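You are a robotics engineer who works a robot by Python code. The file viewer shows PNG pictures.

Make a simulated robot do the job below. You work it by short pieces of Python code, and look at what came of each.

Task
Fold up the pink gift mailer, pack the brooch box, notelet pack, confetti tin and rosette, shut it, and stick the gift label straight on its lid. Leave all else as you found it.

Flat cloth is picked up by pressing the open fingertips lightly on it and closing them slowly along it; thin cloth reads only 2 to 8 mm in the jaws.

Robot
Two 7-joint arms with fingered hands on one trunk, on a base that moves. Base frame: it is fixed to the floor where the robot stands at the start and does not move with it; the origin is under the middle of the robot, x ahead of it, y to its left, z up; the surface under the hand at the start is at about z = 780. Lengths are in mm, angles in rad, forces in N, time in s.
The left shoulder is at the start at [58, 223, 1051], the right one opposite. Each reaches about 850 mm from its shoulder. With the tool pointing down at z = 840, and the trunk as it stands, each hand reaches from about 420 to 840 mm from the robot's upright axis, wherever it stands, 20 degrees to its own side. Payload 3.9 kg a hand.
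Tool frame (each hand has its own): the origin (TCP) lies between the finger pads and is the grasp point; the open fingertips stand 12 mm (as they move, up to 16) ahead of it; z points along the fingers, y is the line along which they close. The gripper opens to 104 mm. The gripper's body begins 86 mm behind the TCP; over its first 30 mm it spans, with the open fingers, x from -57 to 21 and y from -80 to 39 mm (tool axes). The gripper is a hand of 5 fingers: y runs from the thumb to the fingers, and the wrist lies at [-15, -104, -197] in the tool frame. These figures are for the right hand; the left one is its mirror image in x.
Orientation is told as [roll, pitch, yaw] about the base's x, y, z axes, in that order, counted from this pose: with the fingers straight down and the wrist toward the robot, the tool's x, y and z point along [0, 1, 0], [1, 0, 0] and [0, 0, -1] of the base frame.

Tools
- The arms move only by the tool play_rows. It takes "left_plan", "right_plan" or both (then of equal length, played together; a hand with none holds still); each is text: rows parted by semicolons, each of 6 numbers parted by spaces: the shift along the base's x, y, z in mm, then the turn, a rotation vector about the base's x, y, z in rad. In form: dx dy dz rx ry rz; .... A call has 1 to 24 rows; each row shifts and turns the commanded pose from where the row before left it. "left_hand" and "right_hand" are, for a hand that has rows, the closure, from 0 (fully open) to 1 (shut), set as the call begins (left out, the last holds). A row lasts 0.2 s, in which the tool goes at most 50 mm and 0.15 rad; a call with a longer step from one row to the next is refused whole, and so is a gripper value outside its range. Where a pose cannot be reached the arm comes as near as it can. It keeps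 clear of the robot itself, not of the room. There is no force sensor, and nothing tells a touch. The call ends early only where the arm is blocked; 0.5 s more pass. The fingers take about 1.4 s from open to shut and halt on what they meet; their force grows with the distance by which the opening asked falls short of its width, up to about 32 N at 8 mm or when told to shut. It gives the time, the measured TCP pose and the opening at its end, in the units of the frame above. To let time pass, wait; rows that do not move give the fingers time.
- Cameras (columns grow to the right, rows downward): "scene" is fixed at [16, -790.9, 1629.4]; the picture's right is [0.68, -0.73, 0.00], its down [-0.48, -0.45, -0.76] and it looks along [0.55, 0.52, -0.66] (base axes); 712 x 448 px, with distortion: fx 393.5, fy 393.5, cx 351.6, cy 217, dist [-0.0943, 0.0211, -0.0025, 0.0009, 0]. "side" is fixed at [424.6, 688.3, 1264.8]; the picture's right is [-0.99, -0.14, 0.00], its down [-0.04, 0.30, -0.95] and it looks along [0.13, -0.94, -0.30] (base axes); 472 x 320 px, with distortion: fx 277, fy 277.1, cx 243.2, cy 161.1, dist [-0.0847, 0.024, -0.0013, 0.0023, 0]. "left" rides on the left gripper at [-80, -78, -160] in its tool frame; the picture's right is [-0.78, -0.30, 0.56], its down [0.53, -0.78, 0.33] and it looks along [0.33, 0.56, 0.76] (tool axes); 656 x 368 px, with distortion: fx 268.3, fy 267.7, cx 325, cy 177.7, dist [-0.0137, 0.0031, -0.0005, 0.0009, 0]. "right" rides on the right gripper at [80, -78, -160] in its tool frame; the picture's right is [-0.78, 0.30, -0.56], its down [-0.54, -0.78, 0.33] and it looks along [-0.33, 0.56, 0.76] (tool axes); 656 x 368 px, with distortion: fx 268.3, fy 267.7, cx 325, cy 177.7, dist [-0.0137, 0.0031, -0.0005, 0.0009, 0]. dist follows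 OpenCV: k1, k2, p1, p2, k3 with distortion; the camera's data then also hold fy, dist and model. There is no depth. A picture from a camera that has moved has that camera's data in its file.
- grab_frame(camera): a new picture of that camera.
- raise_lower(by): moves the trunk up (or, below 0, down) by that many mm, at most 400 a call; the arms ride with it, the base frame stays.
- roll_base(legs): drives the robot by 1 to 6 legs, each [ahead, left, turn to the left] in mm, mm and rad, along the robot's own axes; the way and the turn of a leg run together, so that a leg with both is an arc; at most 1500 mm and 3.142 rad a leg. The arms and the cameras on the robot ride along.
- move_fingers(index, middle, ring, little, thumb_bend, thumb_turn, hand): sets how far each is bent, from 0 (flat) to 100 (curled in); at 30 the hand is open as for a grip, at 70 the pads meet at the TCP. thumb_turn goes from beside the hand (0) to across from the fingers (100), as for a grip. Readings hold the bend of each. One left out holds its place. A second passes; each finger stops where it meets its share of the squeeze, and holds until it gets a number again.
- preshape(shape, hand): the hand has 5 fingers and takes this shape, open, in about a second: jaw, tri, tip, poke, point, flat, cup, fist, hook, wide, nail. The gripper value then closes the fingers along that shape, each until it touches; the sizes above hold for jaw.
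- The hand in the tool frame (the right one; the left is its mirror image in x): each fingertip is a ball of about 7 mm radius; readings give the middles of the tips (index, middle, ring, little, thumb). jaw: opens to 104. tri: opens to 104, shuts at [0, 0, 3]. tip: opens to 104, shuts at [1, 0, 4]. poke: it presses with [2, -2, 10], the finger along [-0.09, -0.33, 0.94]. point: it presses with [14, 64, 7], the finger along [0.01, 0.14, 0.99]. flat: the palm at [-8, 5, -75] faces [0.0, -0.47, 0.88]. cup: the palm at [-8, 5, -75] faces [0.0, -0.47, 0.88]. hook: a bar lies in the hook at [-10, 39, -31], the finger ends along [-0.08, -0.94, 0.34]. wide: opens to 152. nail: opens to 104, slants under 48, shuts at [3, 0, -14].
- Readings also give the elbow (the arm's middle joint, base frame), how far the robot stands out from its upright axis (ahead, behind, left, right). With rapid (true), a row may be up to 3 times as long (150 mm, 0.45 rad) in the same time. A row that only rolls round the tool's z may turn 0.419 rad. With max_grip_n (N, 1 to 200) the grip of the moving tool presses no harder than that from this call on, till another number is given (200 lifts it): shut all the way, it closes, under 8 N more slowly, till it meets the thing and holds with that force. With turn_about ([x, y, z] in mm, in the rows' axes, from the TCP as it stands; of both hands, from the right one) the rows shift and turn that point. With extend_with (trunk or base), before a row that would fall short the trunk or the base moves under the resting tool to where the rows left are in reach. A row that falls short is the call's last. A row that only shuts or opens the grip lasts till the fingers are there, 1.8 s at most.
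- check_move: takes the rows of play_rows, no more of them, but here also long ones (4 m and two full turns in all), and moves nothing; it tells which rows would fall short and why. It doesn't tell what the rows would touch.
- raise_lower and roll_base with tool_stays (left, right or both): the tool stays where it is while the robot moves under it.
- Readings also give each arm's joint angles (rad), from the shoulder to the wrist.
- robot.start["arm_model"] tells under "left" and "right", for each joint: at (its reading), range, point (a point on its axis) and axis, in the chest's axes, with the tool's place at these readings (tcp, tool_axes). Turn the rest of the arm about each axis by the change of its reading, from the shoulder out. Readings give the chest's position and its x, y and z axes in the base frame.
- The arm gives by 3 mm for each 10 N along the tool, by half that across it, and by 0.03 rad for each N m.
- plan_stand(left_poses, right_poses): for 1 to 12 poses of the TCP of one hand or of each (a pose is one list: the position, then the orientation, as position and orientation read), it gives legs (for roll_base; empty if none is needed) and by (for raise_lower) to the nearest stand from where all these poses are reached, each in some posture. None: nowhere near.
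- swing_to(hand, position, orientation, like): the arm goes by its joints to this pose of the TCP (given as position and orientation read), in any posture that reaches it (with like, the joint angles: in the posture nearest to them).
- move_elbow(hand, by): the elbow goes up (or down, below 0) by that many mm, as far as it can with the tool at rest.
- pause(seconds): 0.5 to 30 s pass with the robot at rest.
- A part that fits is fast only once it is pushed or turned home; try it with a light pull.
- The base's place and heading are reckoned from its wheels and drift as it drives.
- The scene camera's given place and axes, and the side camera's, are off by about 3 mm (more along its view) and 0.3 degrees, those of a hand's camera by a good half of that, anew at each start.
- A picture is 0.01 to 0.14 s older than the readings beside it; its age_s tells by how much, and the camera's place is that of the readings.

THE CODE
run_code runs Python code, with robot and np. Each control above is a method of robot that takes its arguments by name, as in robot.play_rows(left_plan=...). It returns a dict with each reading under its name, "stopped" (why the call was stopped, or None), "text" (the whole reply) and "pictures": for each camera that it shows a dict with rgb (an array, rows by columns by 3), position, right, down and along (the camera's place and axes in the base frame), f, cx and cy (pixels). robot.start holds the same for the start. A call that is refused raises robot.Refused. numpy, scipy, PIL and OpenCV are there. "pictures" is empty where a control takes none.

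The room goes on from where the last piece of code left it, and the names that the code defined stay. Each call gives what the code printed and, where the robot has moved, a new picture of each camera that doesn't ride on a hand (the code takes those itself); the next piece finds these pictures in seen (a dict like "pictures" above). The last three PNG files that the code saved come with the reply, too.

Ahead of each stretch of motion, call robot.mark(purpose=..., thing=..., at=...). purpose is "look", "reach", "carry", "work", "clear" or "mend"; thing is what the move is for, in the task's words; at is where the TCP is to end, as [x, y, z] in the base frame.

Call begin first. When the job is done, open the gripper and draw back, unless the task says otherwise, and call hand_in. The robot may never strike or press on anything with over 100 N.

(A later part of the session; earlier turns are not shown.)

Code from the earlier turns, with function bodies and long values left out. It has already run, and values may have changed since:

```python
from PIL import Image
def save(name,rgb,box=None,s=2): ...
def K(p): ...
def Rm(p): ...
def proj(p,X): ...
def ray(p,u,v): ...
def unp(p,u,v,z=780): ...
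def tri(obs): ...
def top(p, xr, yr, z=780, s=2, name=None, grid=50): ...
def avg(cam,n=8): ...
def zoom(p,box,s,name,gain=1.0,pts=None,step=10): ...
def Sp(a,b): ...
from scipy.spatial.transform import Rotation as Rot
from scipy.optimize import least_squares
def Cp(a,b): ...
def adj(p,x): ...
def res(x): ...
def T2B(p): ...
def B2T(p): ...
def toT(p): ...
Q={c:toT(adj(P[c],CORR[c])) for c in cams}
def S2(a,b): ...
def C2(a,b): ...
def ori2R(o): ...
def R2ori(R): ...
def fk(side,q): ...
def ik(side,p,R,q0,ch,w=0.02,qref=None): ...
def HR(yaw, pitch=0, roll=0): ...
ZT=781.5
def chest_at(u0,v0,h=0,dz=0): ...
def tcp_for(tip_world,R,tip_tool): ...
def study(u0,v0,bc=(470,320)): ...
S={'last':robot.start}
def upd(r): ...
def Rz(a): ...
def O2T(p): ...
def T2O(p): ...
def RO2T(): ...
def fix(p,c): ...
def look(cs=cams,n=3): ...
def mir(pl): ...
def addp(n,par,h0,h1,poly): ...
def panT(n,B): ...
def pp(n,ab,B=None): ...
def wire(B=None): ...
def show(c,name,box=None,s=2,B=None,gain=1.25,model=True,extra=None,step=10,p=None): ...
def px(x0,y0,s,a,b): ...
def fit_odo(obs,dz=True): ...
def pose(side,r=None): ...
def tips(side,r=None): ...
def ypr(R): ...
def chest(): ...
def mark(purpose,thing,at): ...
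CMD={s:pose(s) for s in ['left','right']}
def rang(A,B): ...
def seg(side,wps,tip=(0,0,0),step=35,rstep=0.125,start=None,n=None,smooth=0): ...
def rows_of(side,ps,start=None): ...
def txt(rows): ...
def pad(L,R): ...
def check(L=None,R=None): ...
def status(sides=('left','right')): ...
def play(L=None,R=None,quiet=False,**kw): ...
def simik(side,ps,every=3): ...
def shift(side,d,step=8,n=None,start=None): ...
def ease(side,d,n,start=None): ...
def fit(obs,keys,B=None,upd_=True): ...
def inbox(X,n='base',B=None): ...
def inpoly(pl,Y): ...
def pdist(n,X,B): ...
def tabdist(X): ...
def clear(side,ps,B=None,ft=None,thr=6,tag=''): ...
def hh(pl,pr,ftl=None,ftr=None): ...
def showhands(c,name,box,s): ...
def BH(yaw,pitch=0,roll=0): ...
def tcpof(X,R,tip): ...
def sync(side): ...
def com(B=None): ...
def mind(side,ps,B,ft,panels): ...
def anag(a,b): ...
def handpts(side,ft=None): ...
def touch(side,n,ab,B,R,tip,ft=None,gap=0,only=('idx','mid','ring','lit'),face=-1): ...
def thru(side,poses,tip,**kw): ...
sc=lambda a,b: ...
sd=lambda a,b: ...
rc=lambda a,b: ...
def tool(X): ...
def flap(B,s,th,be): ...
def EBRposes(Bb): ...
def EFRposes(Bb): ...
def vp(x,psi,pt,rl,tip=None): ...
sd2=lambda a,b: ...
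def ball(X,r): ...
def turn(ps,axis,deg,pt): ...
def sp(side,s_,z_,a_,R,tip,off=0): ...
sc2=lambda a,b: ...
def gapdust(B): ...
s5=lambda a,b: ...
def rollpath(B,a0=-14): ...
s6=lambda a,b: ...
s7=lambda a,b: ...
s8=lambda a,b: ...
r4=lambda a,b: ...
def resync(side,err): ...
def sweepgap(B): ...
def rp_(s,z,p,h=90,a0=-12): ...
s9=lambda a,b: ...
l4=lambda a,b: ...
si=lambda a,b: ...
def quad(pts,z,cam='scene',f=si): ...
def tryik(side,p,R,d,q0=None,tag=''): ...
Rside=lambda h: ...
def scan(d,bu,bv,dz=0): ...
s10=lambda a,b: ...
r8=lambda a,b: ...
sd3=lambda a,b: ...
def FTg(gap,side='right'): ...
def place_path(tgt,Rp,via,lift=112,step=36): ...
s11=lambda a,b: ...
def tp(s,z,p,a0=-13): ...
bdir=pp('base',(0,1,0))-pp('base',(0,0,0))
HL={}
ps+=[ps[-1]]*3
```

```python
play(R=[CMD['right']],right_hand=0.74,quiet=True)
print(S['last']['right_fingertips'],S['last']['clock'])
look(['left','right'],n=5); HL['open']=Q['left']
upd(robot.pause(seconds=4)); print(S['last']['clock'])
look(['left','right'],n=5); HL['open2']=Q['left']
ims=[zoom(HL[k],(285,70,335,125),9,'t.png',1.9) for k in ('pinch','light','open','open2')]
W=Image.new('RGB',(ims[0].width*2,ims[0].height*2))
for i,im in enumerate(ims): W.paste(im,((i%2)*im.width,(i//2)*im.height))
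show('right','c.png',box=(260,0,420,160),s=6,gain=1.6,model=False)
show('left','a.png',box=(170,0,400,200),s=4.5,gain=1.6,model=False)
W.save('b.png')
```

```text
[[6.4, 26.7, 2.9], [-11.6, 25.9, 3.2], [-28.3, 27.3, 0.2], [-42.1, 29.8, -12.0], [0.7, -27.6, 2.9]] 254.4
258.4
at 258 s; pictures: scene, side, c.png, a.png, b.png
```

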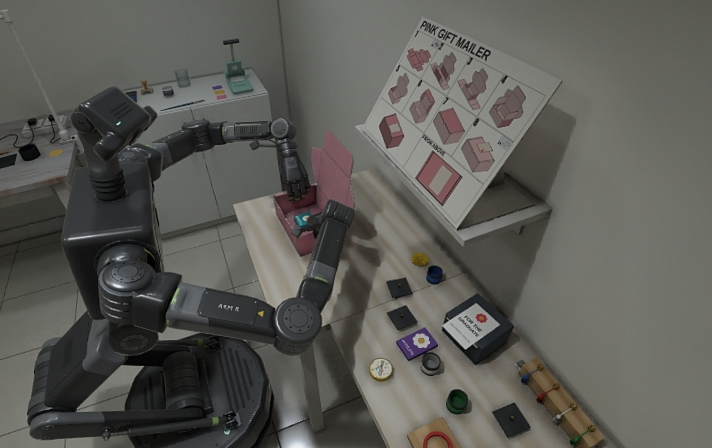

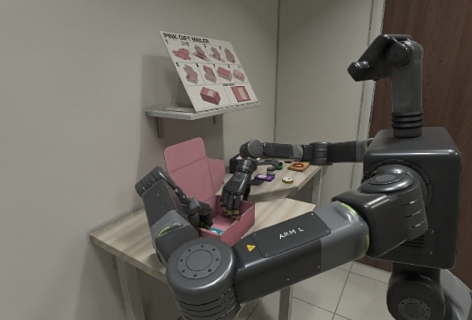

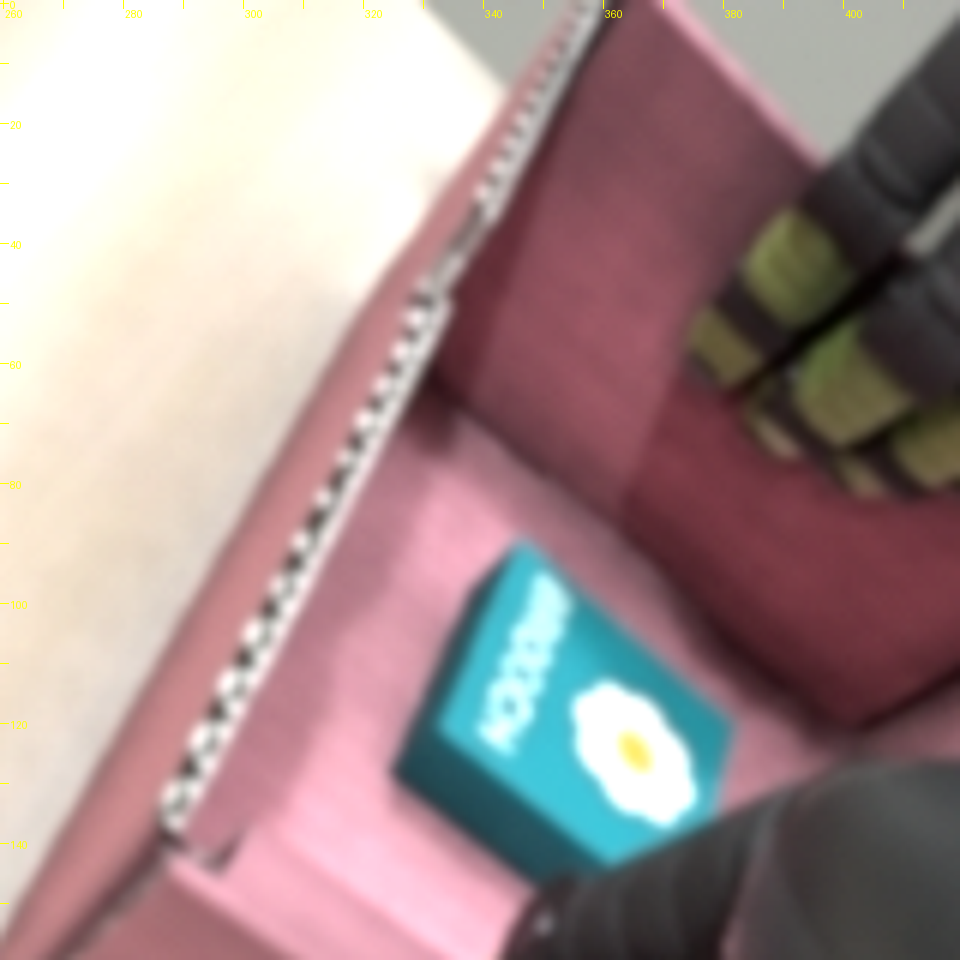

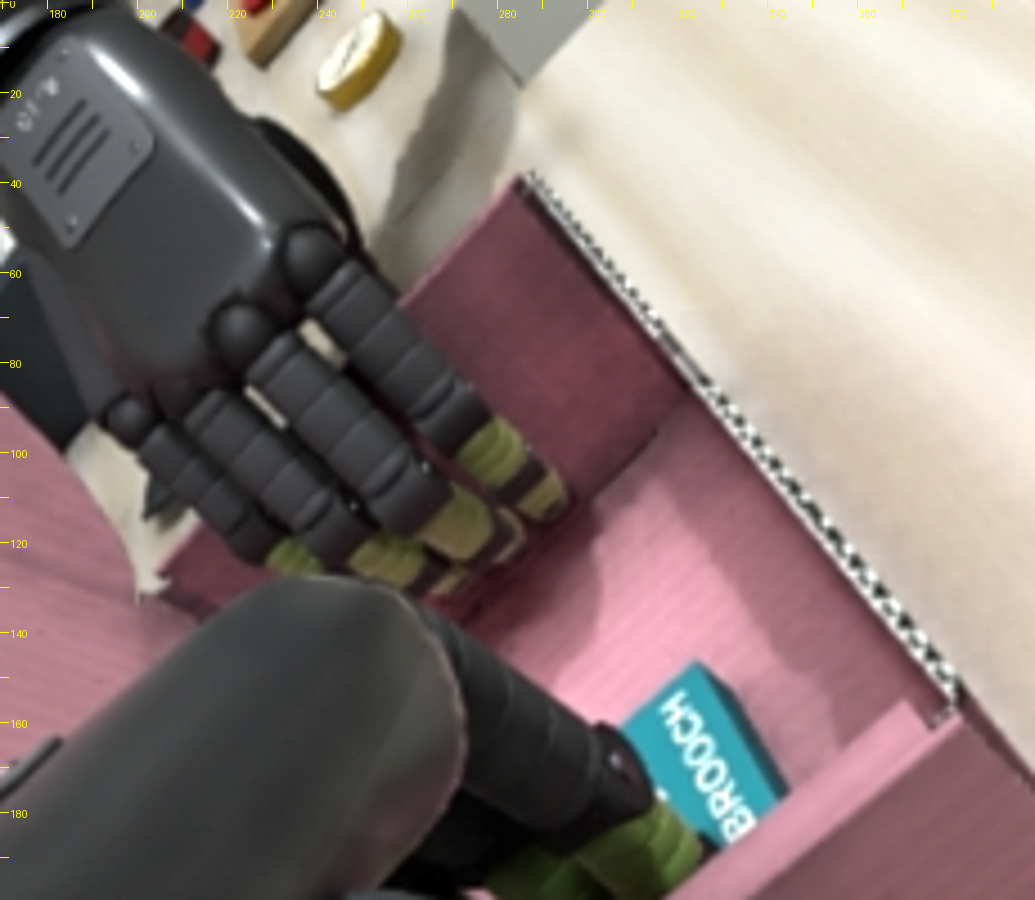

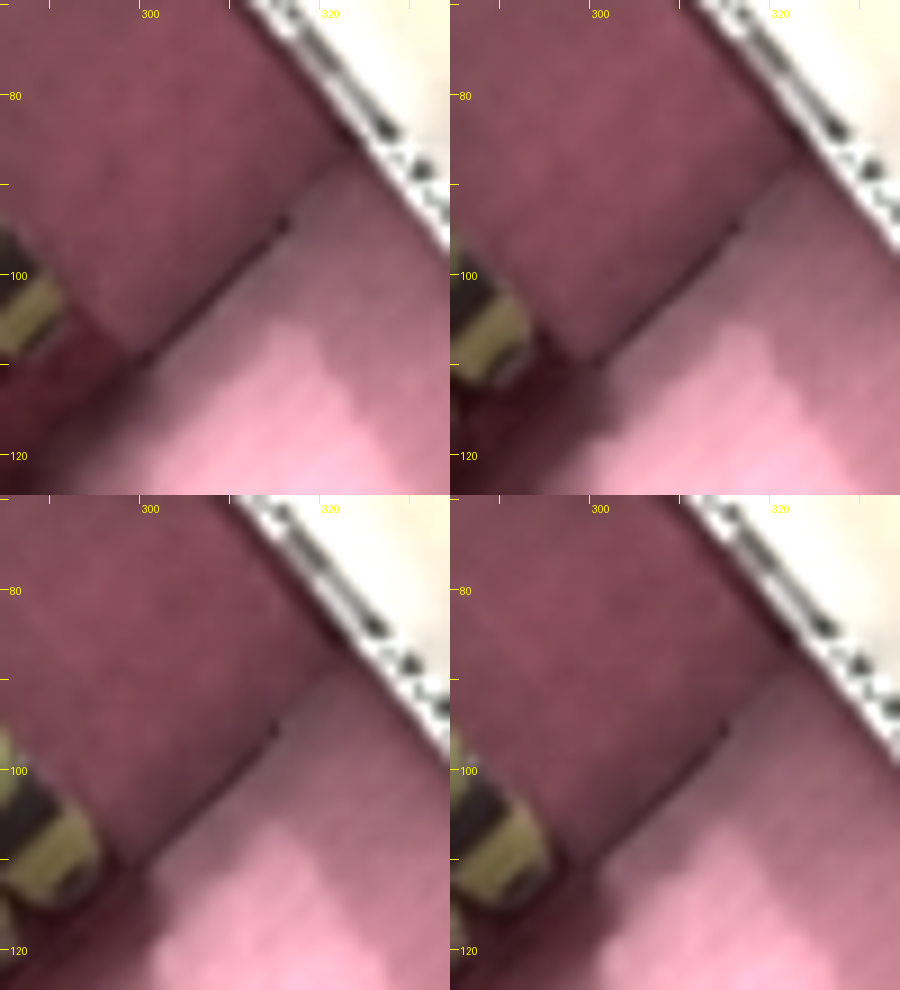

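```python
from scipy.ndimage import map_coordinates
def prof(p,p0_,p1_,w=6):
    g=p['rgb'].astype(float).mean(2); p0_=np.array(p0_,float); p1_=np.array(p1_,float); d=(p1_-p0_)/np.linalg.norm(p1_-p0_); n=np.array([d[1],-d[0]])
    o=np.arange(-w,w+.1,1.); out=[]
    for k in o:
        pts=np.linspace(p0_,p1_,25)+n*k; out.append(map_coordinates(g,[pts[:,1],pts[:,0]],order=1).mean())
    return np.array(out)
for nm,a_,b_ in [('slot',(303,108),(313,98)),('bottom',(317.5,92.5),(321.5,88.5)),('top',(262,63),(280,44))]:
    print(nm)
    for k in ('pinch','light','open','open2'): print(' ',k,prof(HL[k],a_,b_).round(0))
status()
```

```text
slot
  pinch [68. 63. 61. 58. 57. 50. 33. 31. 38. 40. 42. 43. 44.]
  light [67. 64. 62. 60. 58. 45. 33. 37. 40. 42. 43. 45. 45.]
  open [65. 61. 59. 57. 55. 45. 32. 34. 37. 38. 40. 41. 43.]
  open2 [65. 60. 58. 57. 55. 44. 31. 34. 37. 38. 40. 41. 42.]
bottom
  pinch [54. 53. 53. 51. 48. 46. 42. 38. 39. 41. 43. 43. 44.]
  light [54. 53. 52. 49. 47. 45. 40. 40. 41. 43. 44. 45. 46.]
  open [51. 51. 50. 47. 45. 43. 39. 38. 39. 41. 41. 42. 43.]
  open2 [52. 51. 50. 47. 45. 43. 39. 38. 39. 41. 41. 42. 43.]
top
  pinch [52. 52. 51. 50. 54. 69. 82. 87. 87. 85. 83. 81. 80.]
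  light [53. 53. 53. 51. 55. 71. 84. 87. 86. 84. 81. 80. 79.]
  open [51. 51. 51. 50. 54. 68. 78. 79. 80. 79. 79. 78. 77.]
  open2 [52. 51. 51. 50. 54. 69. 78. 80. 80. 80. 79. 78. 77.]
left tcp [556.5 296.8 832.9] [-94.6   4.1   0.1] err [0.1 3.5 4.6] [-0.4 -0.1  0.4] q [ 1.41  0.91 -1.17  1.55  2.   -1.35 -1.1 ] gap 2.0 bend [70.0, 70.0, 71.0, 72.0, 67.0, 100.0]
   tips [[550.0, 288.5, 830.5], [566.8, 288.9, 828.9], [582.9, 290.1, 833.7], [598.0, 291.4, 847.2], [557.1, 307.9, 830.2]]
right tcp [567.6  80.7 808.8] [93.   3.  -0.1] err [-1.4  2.2  2.9] [ 0.  -0.1 -0.2] q [ 1.39  0.48 -1.22  1.52  1.69 -1.18 -0.71] gap 38.6 bend [55.0, 55.0, 55.0, 55.0, 55.0, 100.0]
   tips [[559.8, 107.1, 807.3], [577.8, 107.3, 807.0], [594.4, 109.4, 810.1], [608.1, 111.9, 822.4], [568.3, 53.3, 804.4]]
at 258 s; pictures: none, as the robot has not moved
```

```python
Rn=HR(93.7); gn=np.array([647,-320.3,ZT+12])
p0,Ra=CMD['right']; offR=np.array([-1.8,1.2,2.3])
w=[(p0+bdir*6+[0,0,30],Ra),(p0+bdir*6+[0,0,92],Ra),(np.array([585,-60,915.]),HR(93)),(np.array([630,-240,895.]),Rn),(gn+[0,0,72]-offR,Rn)]
ps=seg('right',w,step=36,smooth=0.8); print(len(ps))
for k in range(0,6): clear('right',(ps[k][0]+offR,ps[k][1]),ft=FTg(68),thr=10,tag=k)
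t=check(R=ps+[(gn-offR,Rn)])
simik('right',ps+[(gn-offR,Rn)],4)
```

```text
15
0 | 
1 | 
2 | 
3 | 
4 | 
5 | 
every row is in reach
right fingertips at the last pose, as now bent (base frame): [[483.0, -519.0, 790.0], [499.0, -525.0, 790.0], [515.0, -530.0, 794.0], [529.0, -532.0, 806.0], [471.0, -573.0, 791.0]]
0 [ 1.44  0.48 -1.2   1.51  1.72 -1.23 -0.69] 0.0 elbow [ 405. -263.  973.] wrist [ 590.  -30. 1031.]
4 [ 1.54  0.61 -1.12  1.51  1.85 -1.4  -0.75] 0.0 elbow [ 392. -303. 1009.] wrist [ 598. -102. 1102.]
8 [ 1.54  0.78 -1.07  1.34  1.92 -1.58 -1.04] 0.0 elbow [ 358. -349. 1016.] wrist [ 623. -231. 1105.]
12 [ 1.58  0.79 -1.08  0.87  1.9  -1.77 -1.47] 0.0 elbow [ 359. -350. 1026.] wrist [ 656. -362. 1085.]
15 [ 1.58  0.57 -1.15  0.19  1.8  -1.78 -1.98] 0.0 elbow [ 399. -292. 1016.] wrist [ 670. -425.  988.]
at 258 s; pictures: scene, side
```

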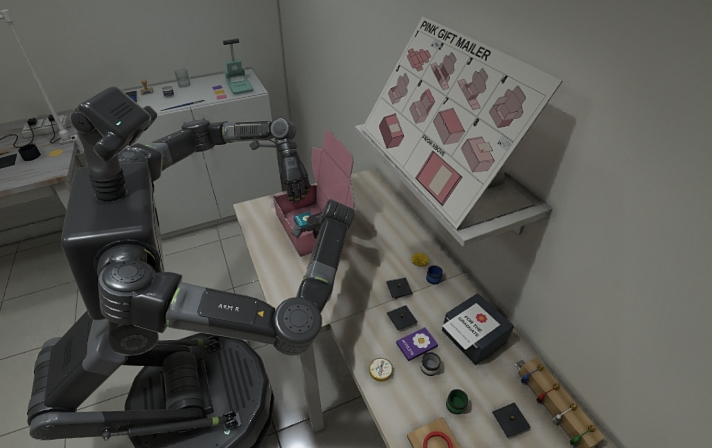

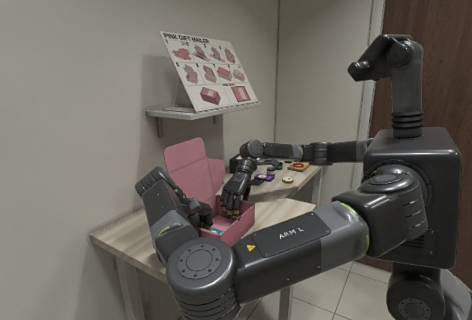

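```python
Rn=HR(93.7,0,-5)
w=[(p0+bdir*6+[0,0,30],Ra),(p0+bdir*6+[0,0,92],Ra),(np.array([585,-60,915.]),HR(93)),(np.array([628,-240,895.]),Rn),(gn+[-4,0,72]-offR,Rn)]
ps=seg('right',w,step=36,smooth=0.8)
mark('reach','notelet pack',gn)
play(R=ps,right_hand=0.54,max_grip_n=12)
look()
NT=np.array([[629,-294,794.5],[714,-289,794.5],[718,-343,794.5],[634,-347,794.5],[629,-294,794.5]])
show('left','a.png',box=(170,0,400,200),s=4.5,gain=1.6,model=False)
show('right','c.png',s=1.5,extra=[NT])
```

```text
left tcp [556.  295.1 833.2] [-94.6   4.1   0.1] err [-0.5  1.7  4.9] [-0.4 -0.1  0.4] q [ 1.41  0.91 -1.17  1.55  2.   -1.35 -1.1 ] gap 2.4 bend [70.0, 70.0, 71.0, 72.0, 67.0, 100.0]
   tips [[549.4, 286.7, 830.5], [566.3, 287.1, 829.2], [582.3, 288.4, 834.0], [597.8, 290.9, 847.2], [556.5, 306.1, 830.5]]
right tcp [ 641.4 -319.6  866.9] [93.3  0.1 -4.8] err [-3.4  1.9  3.7] [ 0.   0.2 -0.4] q [ 1.56  0.82 -1.02  0.73  1.83 -1.77 -1.68] gap 68.8 bend [43.0, 43.0, 43.0, 44.0, 44.0, 99.0]
   tips [[633.5, -278.1, 861.4], [650.0, -276.6, 864.1], [666.9, -275.6, 869.2], [679.8, -273.6, 882.7], [644.3, -362.3, 864.5]]
at 263 s; pictures: scene, side, a.png, c.png
```

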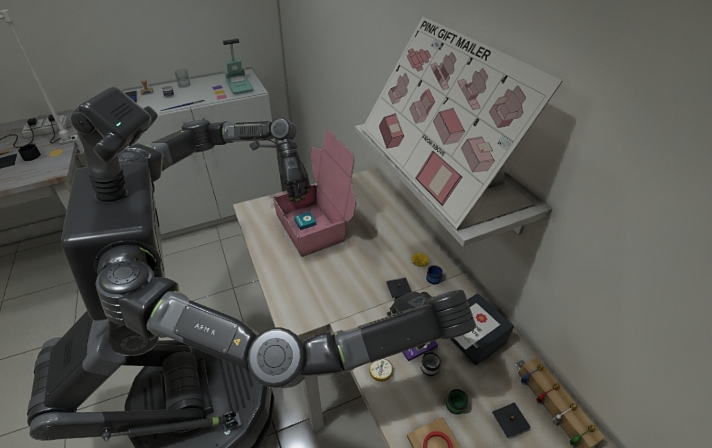

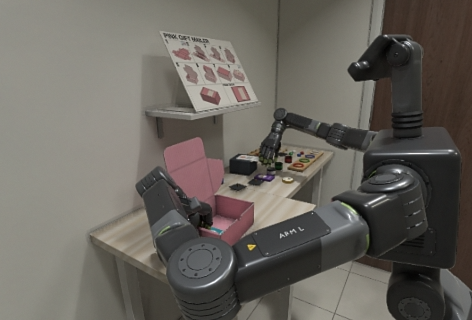

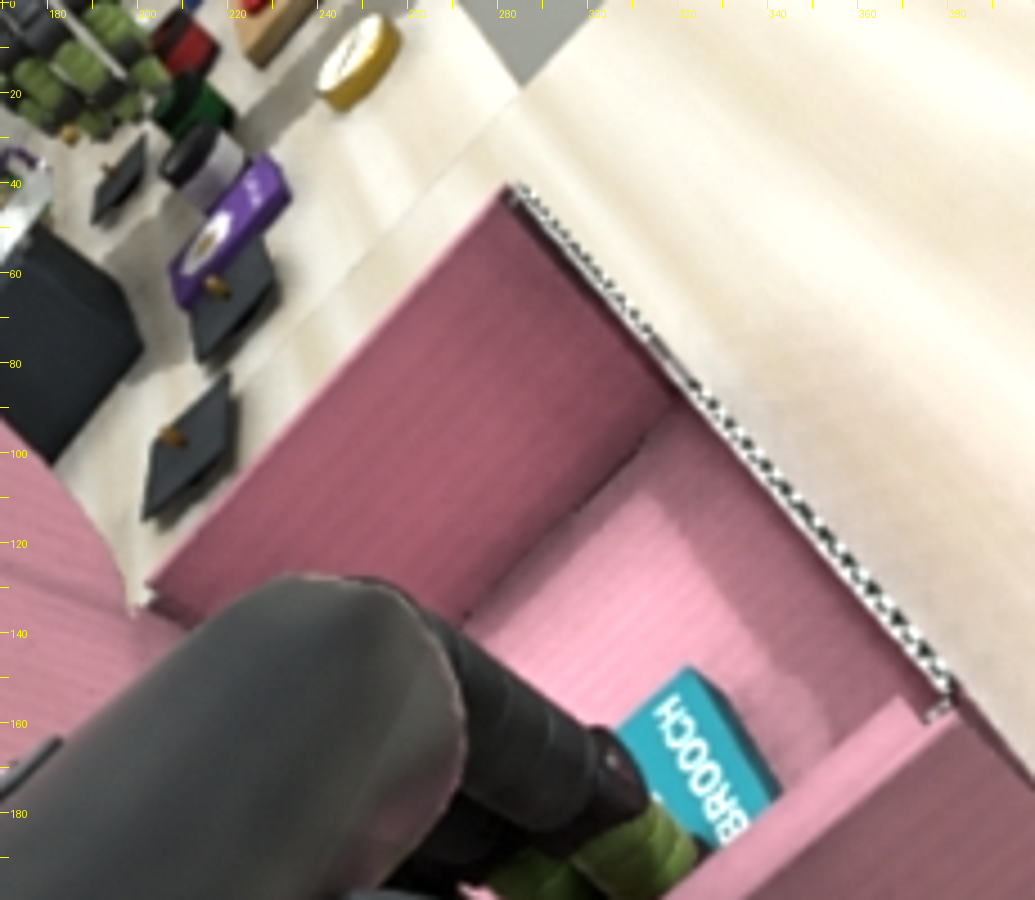

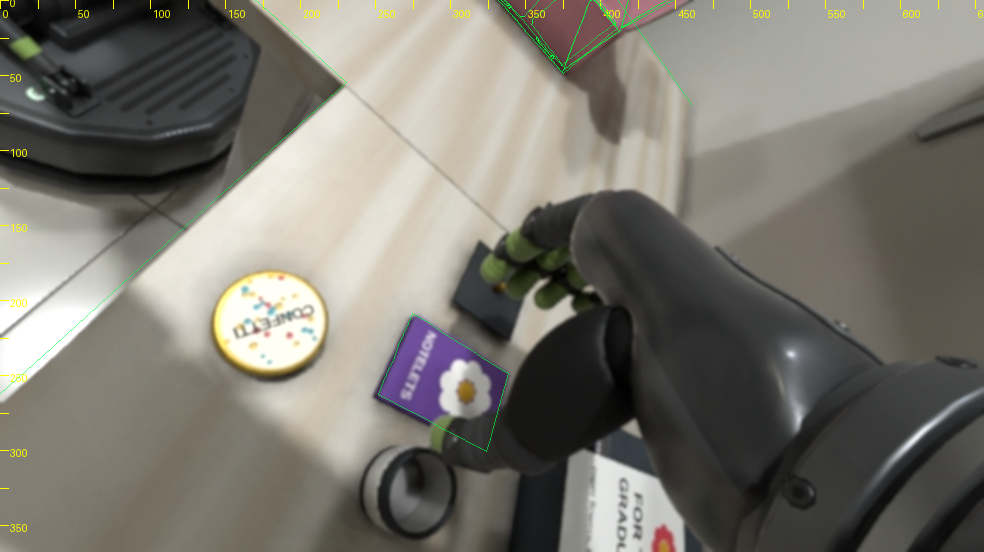

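```python
HL['notes']=dict(Q)
show('right','a.png',box=(230,190,370,368),s=5.5,model=False)
show('right','b.png',box=(330,270,480,368),s=6.5,model=False,gain=1.1)
show('right','c.png',box=(130,165,230,265),s=8,model=False,gain=0.9)
```

```text
at 263 s; pictures: a.png, b.png, c.png
```

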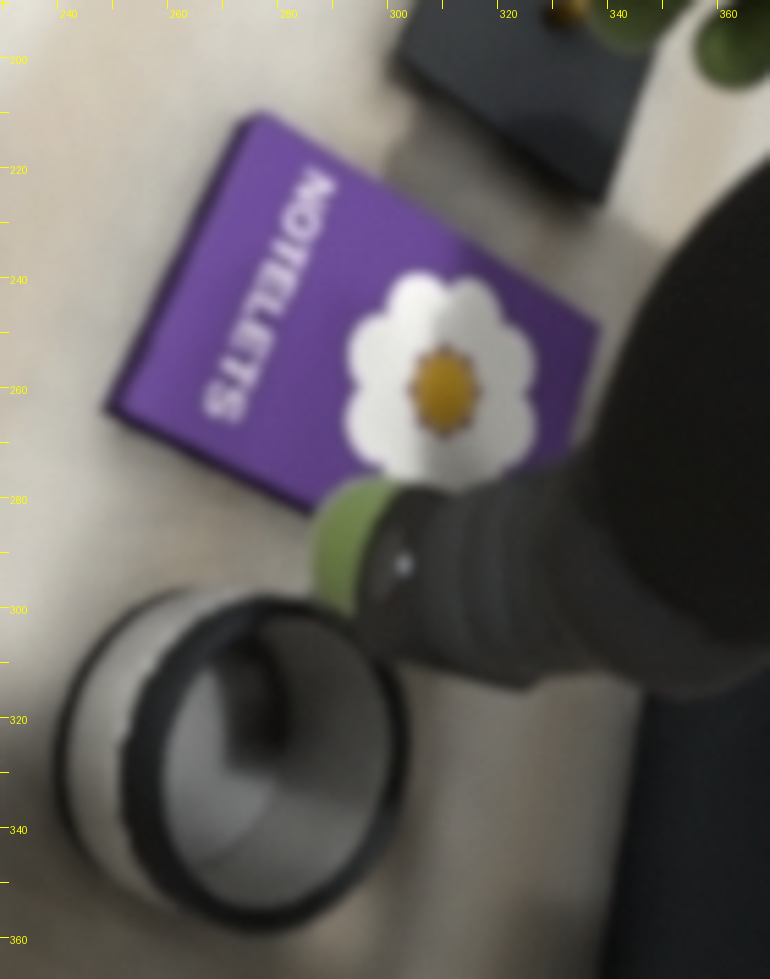

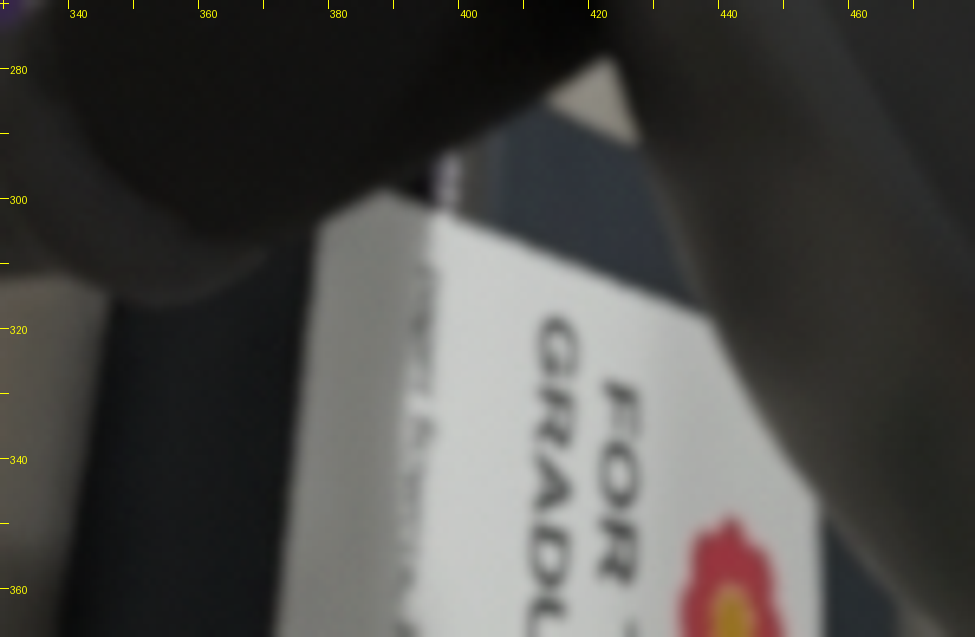

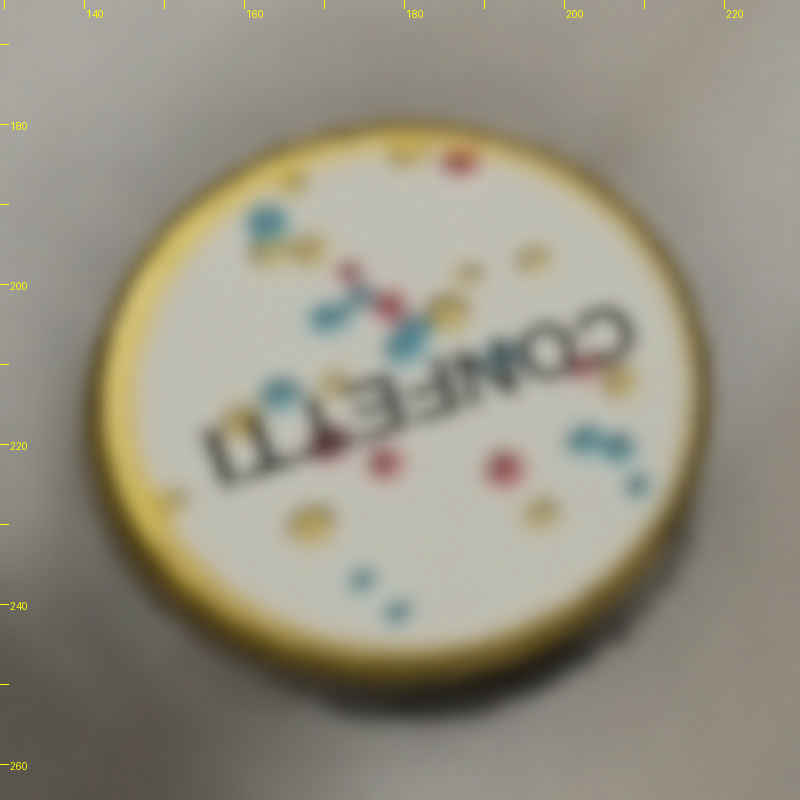

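```python
ra=lambda a,b:px(230,190,5.5,a,b); rb=lambda a,b:px(330,270,6.5,a,b); rcc=lambda a,b:px(130,165,8,a,b)
T2=lambda s_,r_:tri([(Q['scene'],*s_),(Q['right'],*r_)])
print('flower',T2(si(456,501),ra(444,390)))
print('c1',T2(si(331,508),ra(262,107))); print('c2',T2(si(476,437),ra(601,325))); print('c3',T2(si(393,594),ra(118,403)))
print('cup',T2(si(507,604),ra(266,762)))
print('tin',T2(si(255,641),rcc(405,392)))
print('label flower',T2(si(757,391),rb(731,622)))
for z in (10,13): print([unp(Q['right'],*ra(*p),ZT+z).round(1)[:2].tolist() for p in [(262,107),(601,325),(118,403)]])
print('cup rim',[unp(Q['right'],*ra(*p),ZT+36).round(1)[:2].tolist() for p in [(123,770),(410,750),(280,595),(255,932)]],'base',[unp(Q['right'],*ra(*p),ZT).round(1)[:2].tolist() for p in [(55,750),(190,588),(100,640)]])
print('tin rim',[unp(Q['right'],*rcc(*p),ZT+13).round(1)[:2].tolist() for p in [(95,400),(712,390),(410,120),(400,672)]])
```

```text
flower (array([ 683.96482339, -318.80059041,  799.46804315]), [array([-0. ,  0.1]), array([ 0.2, -0.1])])
c1 (array([ 657.32738894, -256.09651606,  719.03108038]), [array([0.2, 0. ]), array([-0.2, -0.4])])
c2 (array([ 714.48059628, -288.64392472,  794.32443888]), [array([-0., -0.]), array([-0.1,  0.1])])
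c3 (array([ 632.27888956, -348.49212166,  798.29350322]), [array([ 0., -0.]), array([-0.1, -0. ])])
cup (array([ 669.08227415, -383.41413705,  817.69038682]), [array([-0.1,  0.2]), array([ 0.6, -0. ])])
tin (array([ 564.0417949 , -343.35018344,  796.97706429]), [array([0.4, 0.2]), array([-0.1, -1.3])])
label flower (array([ 819.61205323, -355.25549745,  857.59832429]), [array([-0.1, -0.2]), array([-0.4,  0.5])])
[[632.4, -291.7], [716.6, -287.1], [634.8, -346.8]]
[[631.4, -293.2], [714.4, -288.6], [633.7, -347.6]]
cup rim [[649.6, -391.7], [690.4, -373.8], [660.5, -364.3], [677.0, -401.7]] base [[655.4, -391.3], [664.1, -363.2], [654.0, -375.7]]
tin rim [[544.8, -357.9], [588.3, -327.3], [549.4, -321.2], [579.5, -364.9]]
at 263 s; pictures: none, as the robot has not moved
```

```python
offN=np.array([-3.4,1.9,3.5])
gn=np.array([641.3,-318.0,ZT+12.6]); t=gn-offN
ps=seg('right',[(t+[0,0,40],Rn)],step=20)+[(t+[0,0,26],Rn)]
play(R=ps,quiet=True); e=pose('right')[0]-CMD['right'][0]; print(e, tips('right').round(1))
t=gn-e
play(R=[(t+[0,0,14],Rn),(t+[0,0,5],Rn),(t,Rn)],quiet=True); print(tips('right').round(1))
play(R=[CMD['right']],right_hand=1.0,max_grip_n=14)
print(S['last']['right_fingertips'])
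look(['right','scene']); show('right','c.png',s=1.5,extra=[NT],model=False)
```

```text
[-1.71729006  1.13821785  2.10102481] [[ 635.2 -277.3  813.2]
 [ 651.7 -275.8  815.9]
 [ 668.6 -274.9  821. ]
 [ 681.5 -272.9  834.6]
 [ 645.9 -361.6  816.2]]
[[ 633.  -275.9  790.2]
 [ 649.4 -274.4  792.9]
 [ 666.4 -273.4  798. ]
 [ 679.3 -271.4  811.6]
 [ 643.6 -360.1  793.2]]
left tcp [555.9 294.9 833.2] [-94.6   4.1   0.1] err [-0.5  1.6  4.9] [-0.4 -0.1  0.4] q [ 1.41  0.92 -1.17  1.56  2.   -1.35 -1.1 ] gap 2.1 bend [70.0, 70.0, 71.0, 72.0, 67.0, 100.0]
   tips [[549.3, 286.5, 830.5], [566.2, 287.0, 829.2], [582.2, 288.2, 834.0], [597.4, 289.7, 847.6], [556.5, 306.0, 830.5]]
right tcp [ 640.6 -317.5  796.2] [93.2  0.1 -4.8] err [-2.4  1.7  4.2] [ 0.1  0.2 -0.5] q [ 1.44  0.82 -1.06  0.73  1.87 -1.66 -1.76] gap 49.5 bend [50.0, 50.0, 54.0, 55.0, 51.0, 100.0]
   tips [[633.1, -284.3, 791.8], [650.7, -284.4, 794.3], [666.4, -286.8, 799.0], [679.9, -285.4, 811.8], [642.7, -348.7, 793.5]]
[[6.0, 33.5, 4.0], [-11.7, 32.5, 3.0], [-27.6, 29.2, -0.4], [-42.2, 29.9, -12.0], [-0.1, -31.3, 2.7]]
at 266 s; pictures: scene, side, c.png
```

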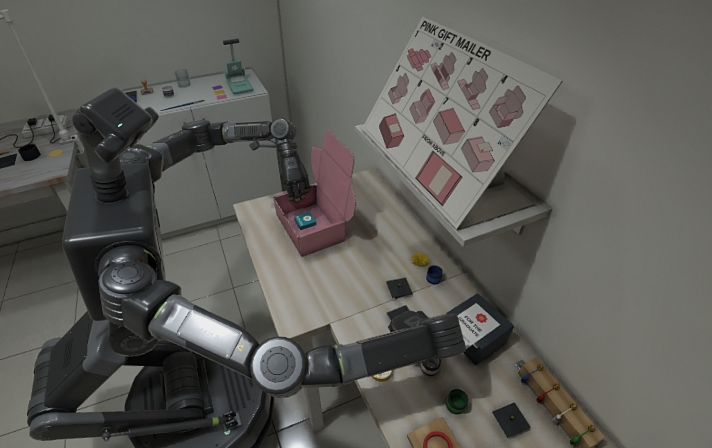

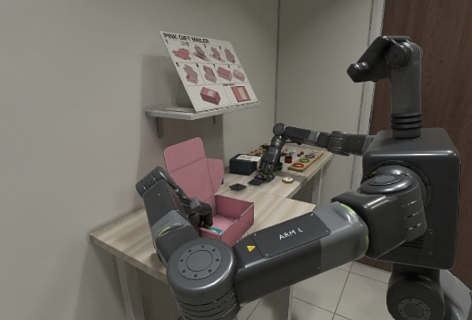

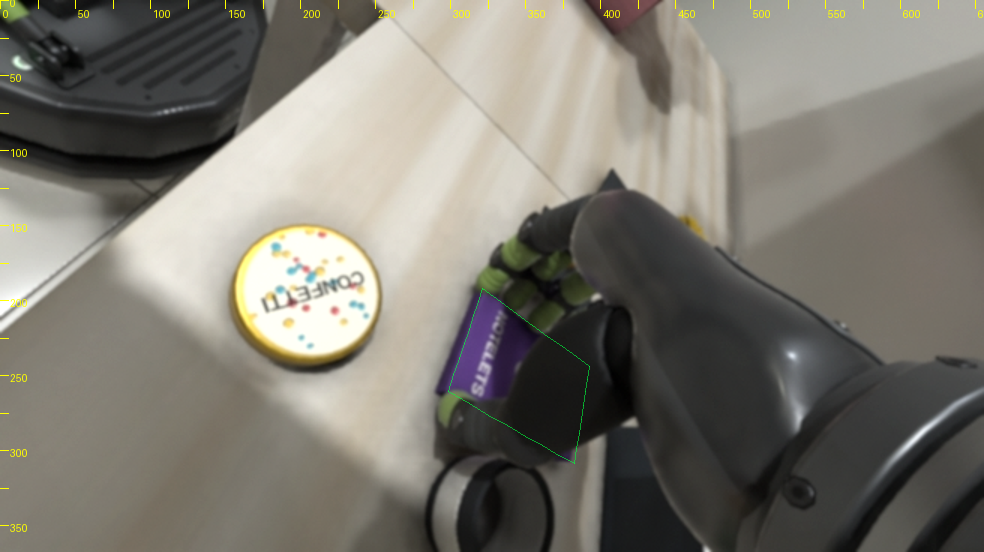

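```python
offR=np.array([-1.4,1.0,2.6])
p0,Ra=CMD['right']; Rp=BH(0,0,-5)
hov=pp('base',(-2,-16,112))-offR
ps=[(p0+[0,0,5],Ra),(p0+[-1,0,16],Ra)]
w=[(p0+[-6,4,60],Ra),(np.array([600,-240,895.]),HR(75,0,-5)),(np.array([565,-60,910.]),HR(35,0,-5)),(pp('base',(-20,-110,127))-offR,HR(9,0,-5)),(pp('base',(-8,-35,122))-offR,Rp),(hov,Rp)]
ps+=seg('right',w,start=ps[-1],step=34,smooth=0.8); print(len(ps))
for k in range(len(ps)-8,len(ps)): clear('right',(ps[k][0]+offR,ps[k][1]),thr=14,tag=k)
check(R=ps)
mark('carry','notelet pack',pp('base',(-2,-10,16)))
play(R=ps)
look()
show('scene','a.png',box=(260,170,380,290),s=8)
show('left','b.png',box=(170,0,400,200),s=4.5,gain=1.6)
show('right','c.png',s=1.5)
```

```text
19
11 | 
12 | 
13 | 
14 | 
15 | 
16 | 
17 | 
18 | 
every row is in reach
right fingertips at the last pose, as now bent (base frame): [[637.0, -65.0, 891.0], [632.0, -81.0, 892.0], [622.0, -95.0, 898.0], [619.0, -107.0, 911.0], [574.0, -48.0, 892.0]]
left tcp [556.  295.3 833.1] [-94.6   4.3   0.2] err [-0.4  2.   4.8] [-0.6 -0.2  0.4] q [ 1.4   0.91 -1.17  1.55  2.   -1.35 -1.1 ] gap 2.0 bend [70.0, 70.0, 71.0, 72.0, 67.0, 100.0]
   tips [[549.5, 287.9, 830.5], [566.3, 287.3, 829.2], [582.3, 288.6, 833.9], [597.4, 290.1, 847.6], [556.6, 306.3, 830.4]]
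right tcp [572.8 177.3 892.8] [ 3.1 -0.  -5.1] err [-1.9  1.1  0.4] [-0.1 -0.  -0.1] q [ 1.71  0.04 -1.41  1.6   0.89 -1.73  1.37] gap 40.9 bend [53.0, 53.0, 57.0, 58.0, 55.0, 100.0]
   tips [[601.2, 184.5, 888.4], [601.5, 167.7, 889.8], [599.2, 151.6, 894.8], [599.7, 137.7, 908.7], [544.2, 175.6, 890.1]]
at 271 s; pictures: scene, side, a.png, b.png, c.png
```

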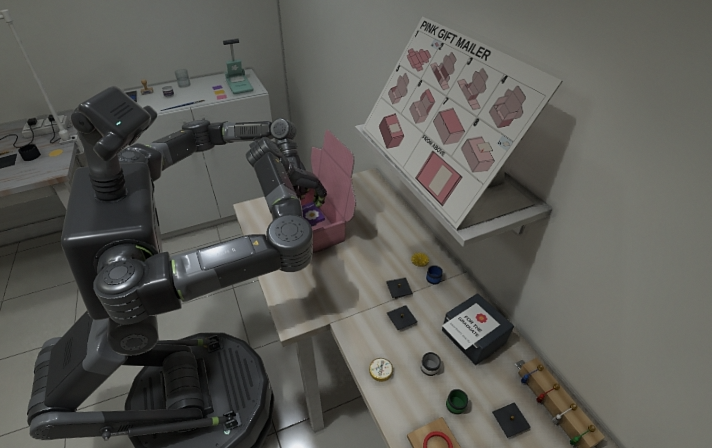

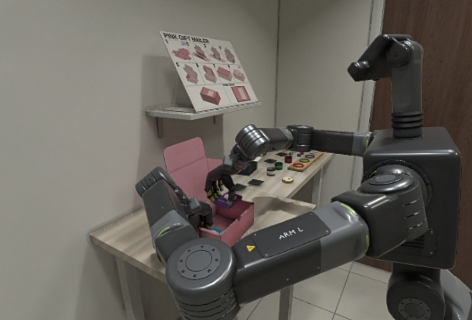

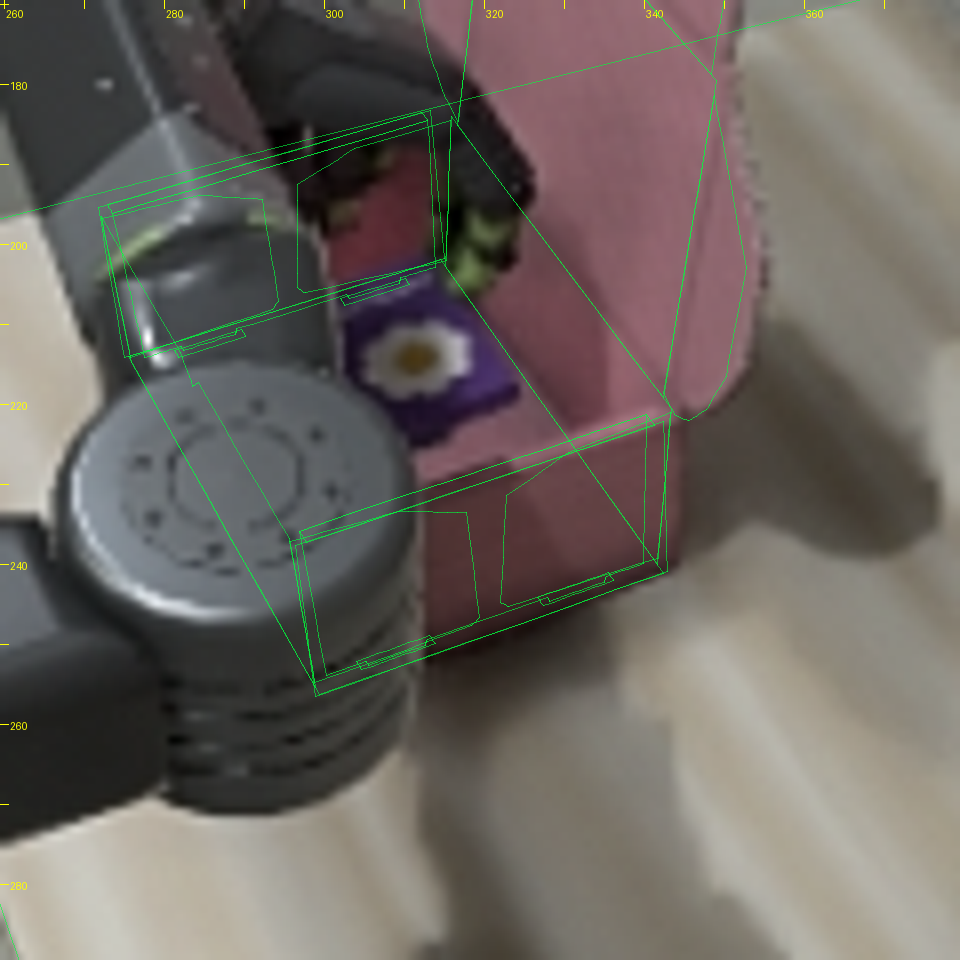

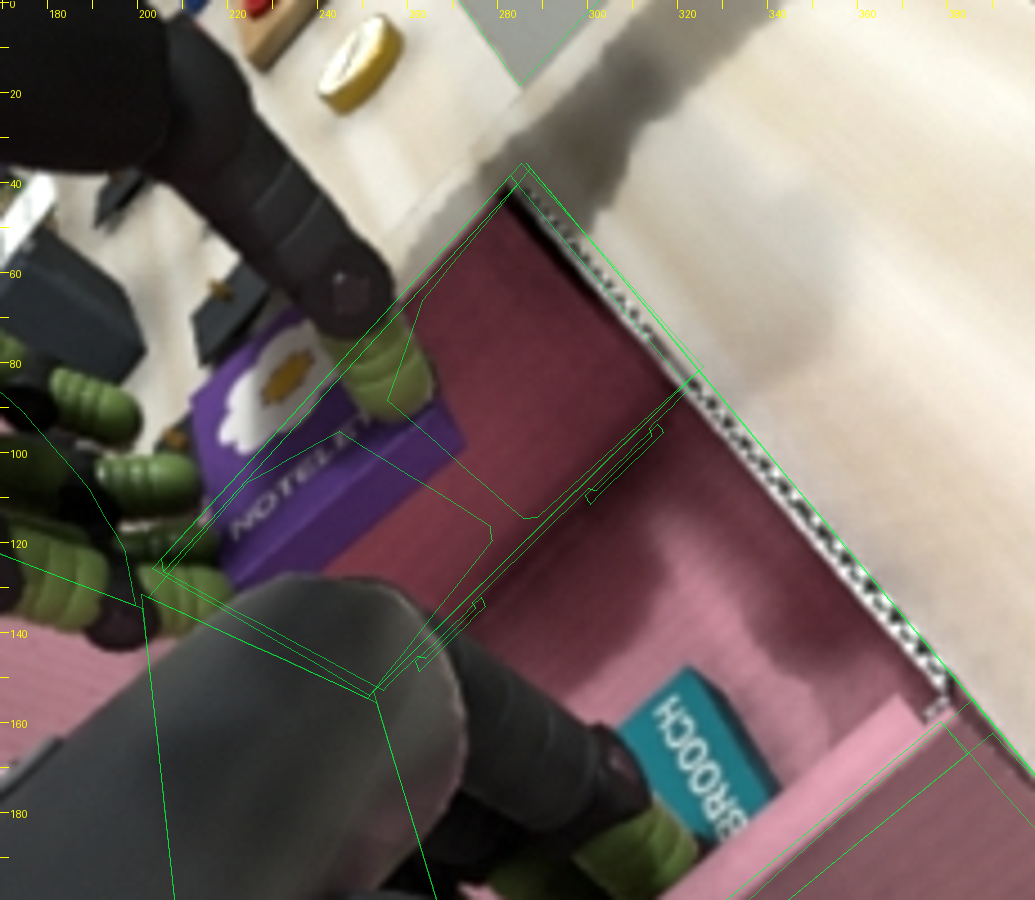

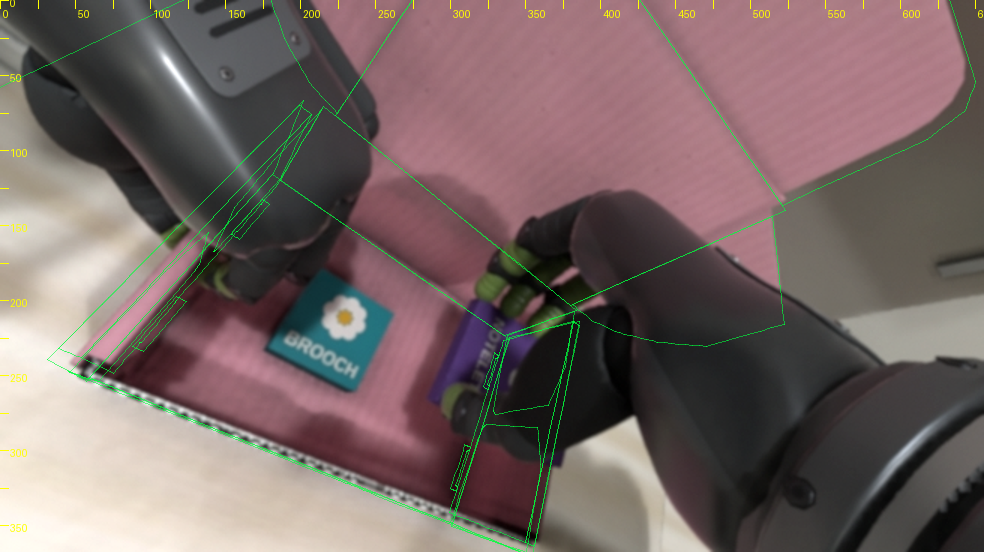

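```python
def fitpack(obs,x0):
    def f(x):
        R=Rot.from_euler('ZYX',x[3:],degrees=True).as_matrix()
        return np.concatenate([proj(Q[c],x[:3]+R@np.array(p,float))[0]-uv for c,uv,p in obs])
    s=least_squares(f,x0,loss='soft_l1'); print(s.x.round(1),f(s.x).round(1)); return s.x
# pack frame: origin near-end top centre, x across (toward the fingers), y toward the near end, z up
W2=27.2
obs=[('scene',s11(415,358),(0,-53,0)),('left',l4(288,377),(0,-53,0)),('scene',s11(521,385),(W2,-85,0)),('scene',s11(415,432),(-W2,-85,0)),('left',l4(438,400),(-W2,0,0)),('left',l4(466,446),(-W2,0,-14.5)),('left',l4(190,400),(W2,-85,0)),('right',rc(429,399),(-W2,0,-14.5)),('right',rc(562,464),(-W2,-85,0))]
xp=fitpack(obs,[573,187,890,3,0,0])
Rk=Rot.from_euler('ZYX',xp[3:],degrees=True).as_matrix()
print([(Rk.T@(t-xp[:3])).round(1).tolist() for t in tips('right')])
cs=np.array([[x,y,z] for z in (0,-14.5) for x,y in [(-W2,0),(W2,0),(W2,-85),(-W2,-85),(-W2,0)]])@Rk.T+xp[:3]
ob=[('scene',s11(680,412),'back',(149,-104)),('scene',s11(680,567),'outR',(73,-109.5,-1.4)),('left',l4(505,187),'inR',(-69,-193.5)),('left',l4(148,590),'inR',(69,-193.5)),('right',rc(72,368),'outL',(-73,187,-1.4))]
fit(ob,['u','v','yaw'])
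print(np.array([inbox(c) for c in cs]).round(0))
print('brooch',[inbox(unp(Q['right'],*rc(*p),ZT+18)).round(0)[:2].tolist() for p in [(322,268),(392,300),(353,387),(266,349)]])
show('left','b.png',box=(170,20,320,170),s=6,gain=1.8,extra=[cs[:5],cs[5:]],model=False)
show('right','c.png',box=(260,150,420,320),s=5.5,gain=1.8,extra=[cs[:5],cs[5:]],model=False)
show('side','a.png',box=(200,170,270,240),s=12,gain=1.8,extra=[cs[:5],cs[5:]],model=False)
```

```text
[569.7 180.4 888.    4.3  -7.6   3.2] [ 0.8  0.8 -1.4  0.8  0.6  0.4 -3.   2.2 -3.9 -0.7  0.7  1.3 -1.4  0.3
 -0.7  0.6 -0.2  1.2]
[[31.6, 1.5, -3.9], [30.8, -15.2, -1.5], [28.0, -30.7, 4.9], [29.3, -43.8, 19.4], [-25.2, -2.6, 5.7]]
{'u': 577.6, 'v': 187.3, 'yaw': 4.5} res [1.1, -0.1, 0.8, 1.2, -2.2, 0.7, 0.6, -3.3, -0.3, -0.0]
[[-35.  -6. 101.]
 [ 18.  -6. 109.]
 [ 19. -91. 104.]
 [-35. -91.  97.]
 [-35.  -6. 101.]
 [-34.  -5.  87.]
 [ 20.  -6.  94.]
 [ 21. -90.  90.]
 [-33. -90.  82.]
 [-34.  -5.  87.]]
brooch [[26.0, 59.0], [33.0, 10.0], [-28.0, 8.0], [-30.0, 61.0]]
at 271 s; pictures: b.png, c.png, a.png
```

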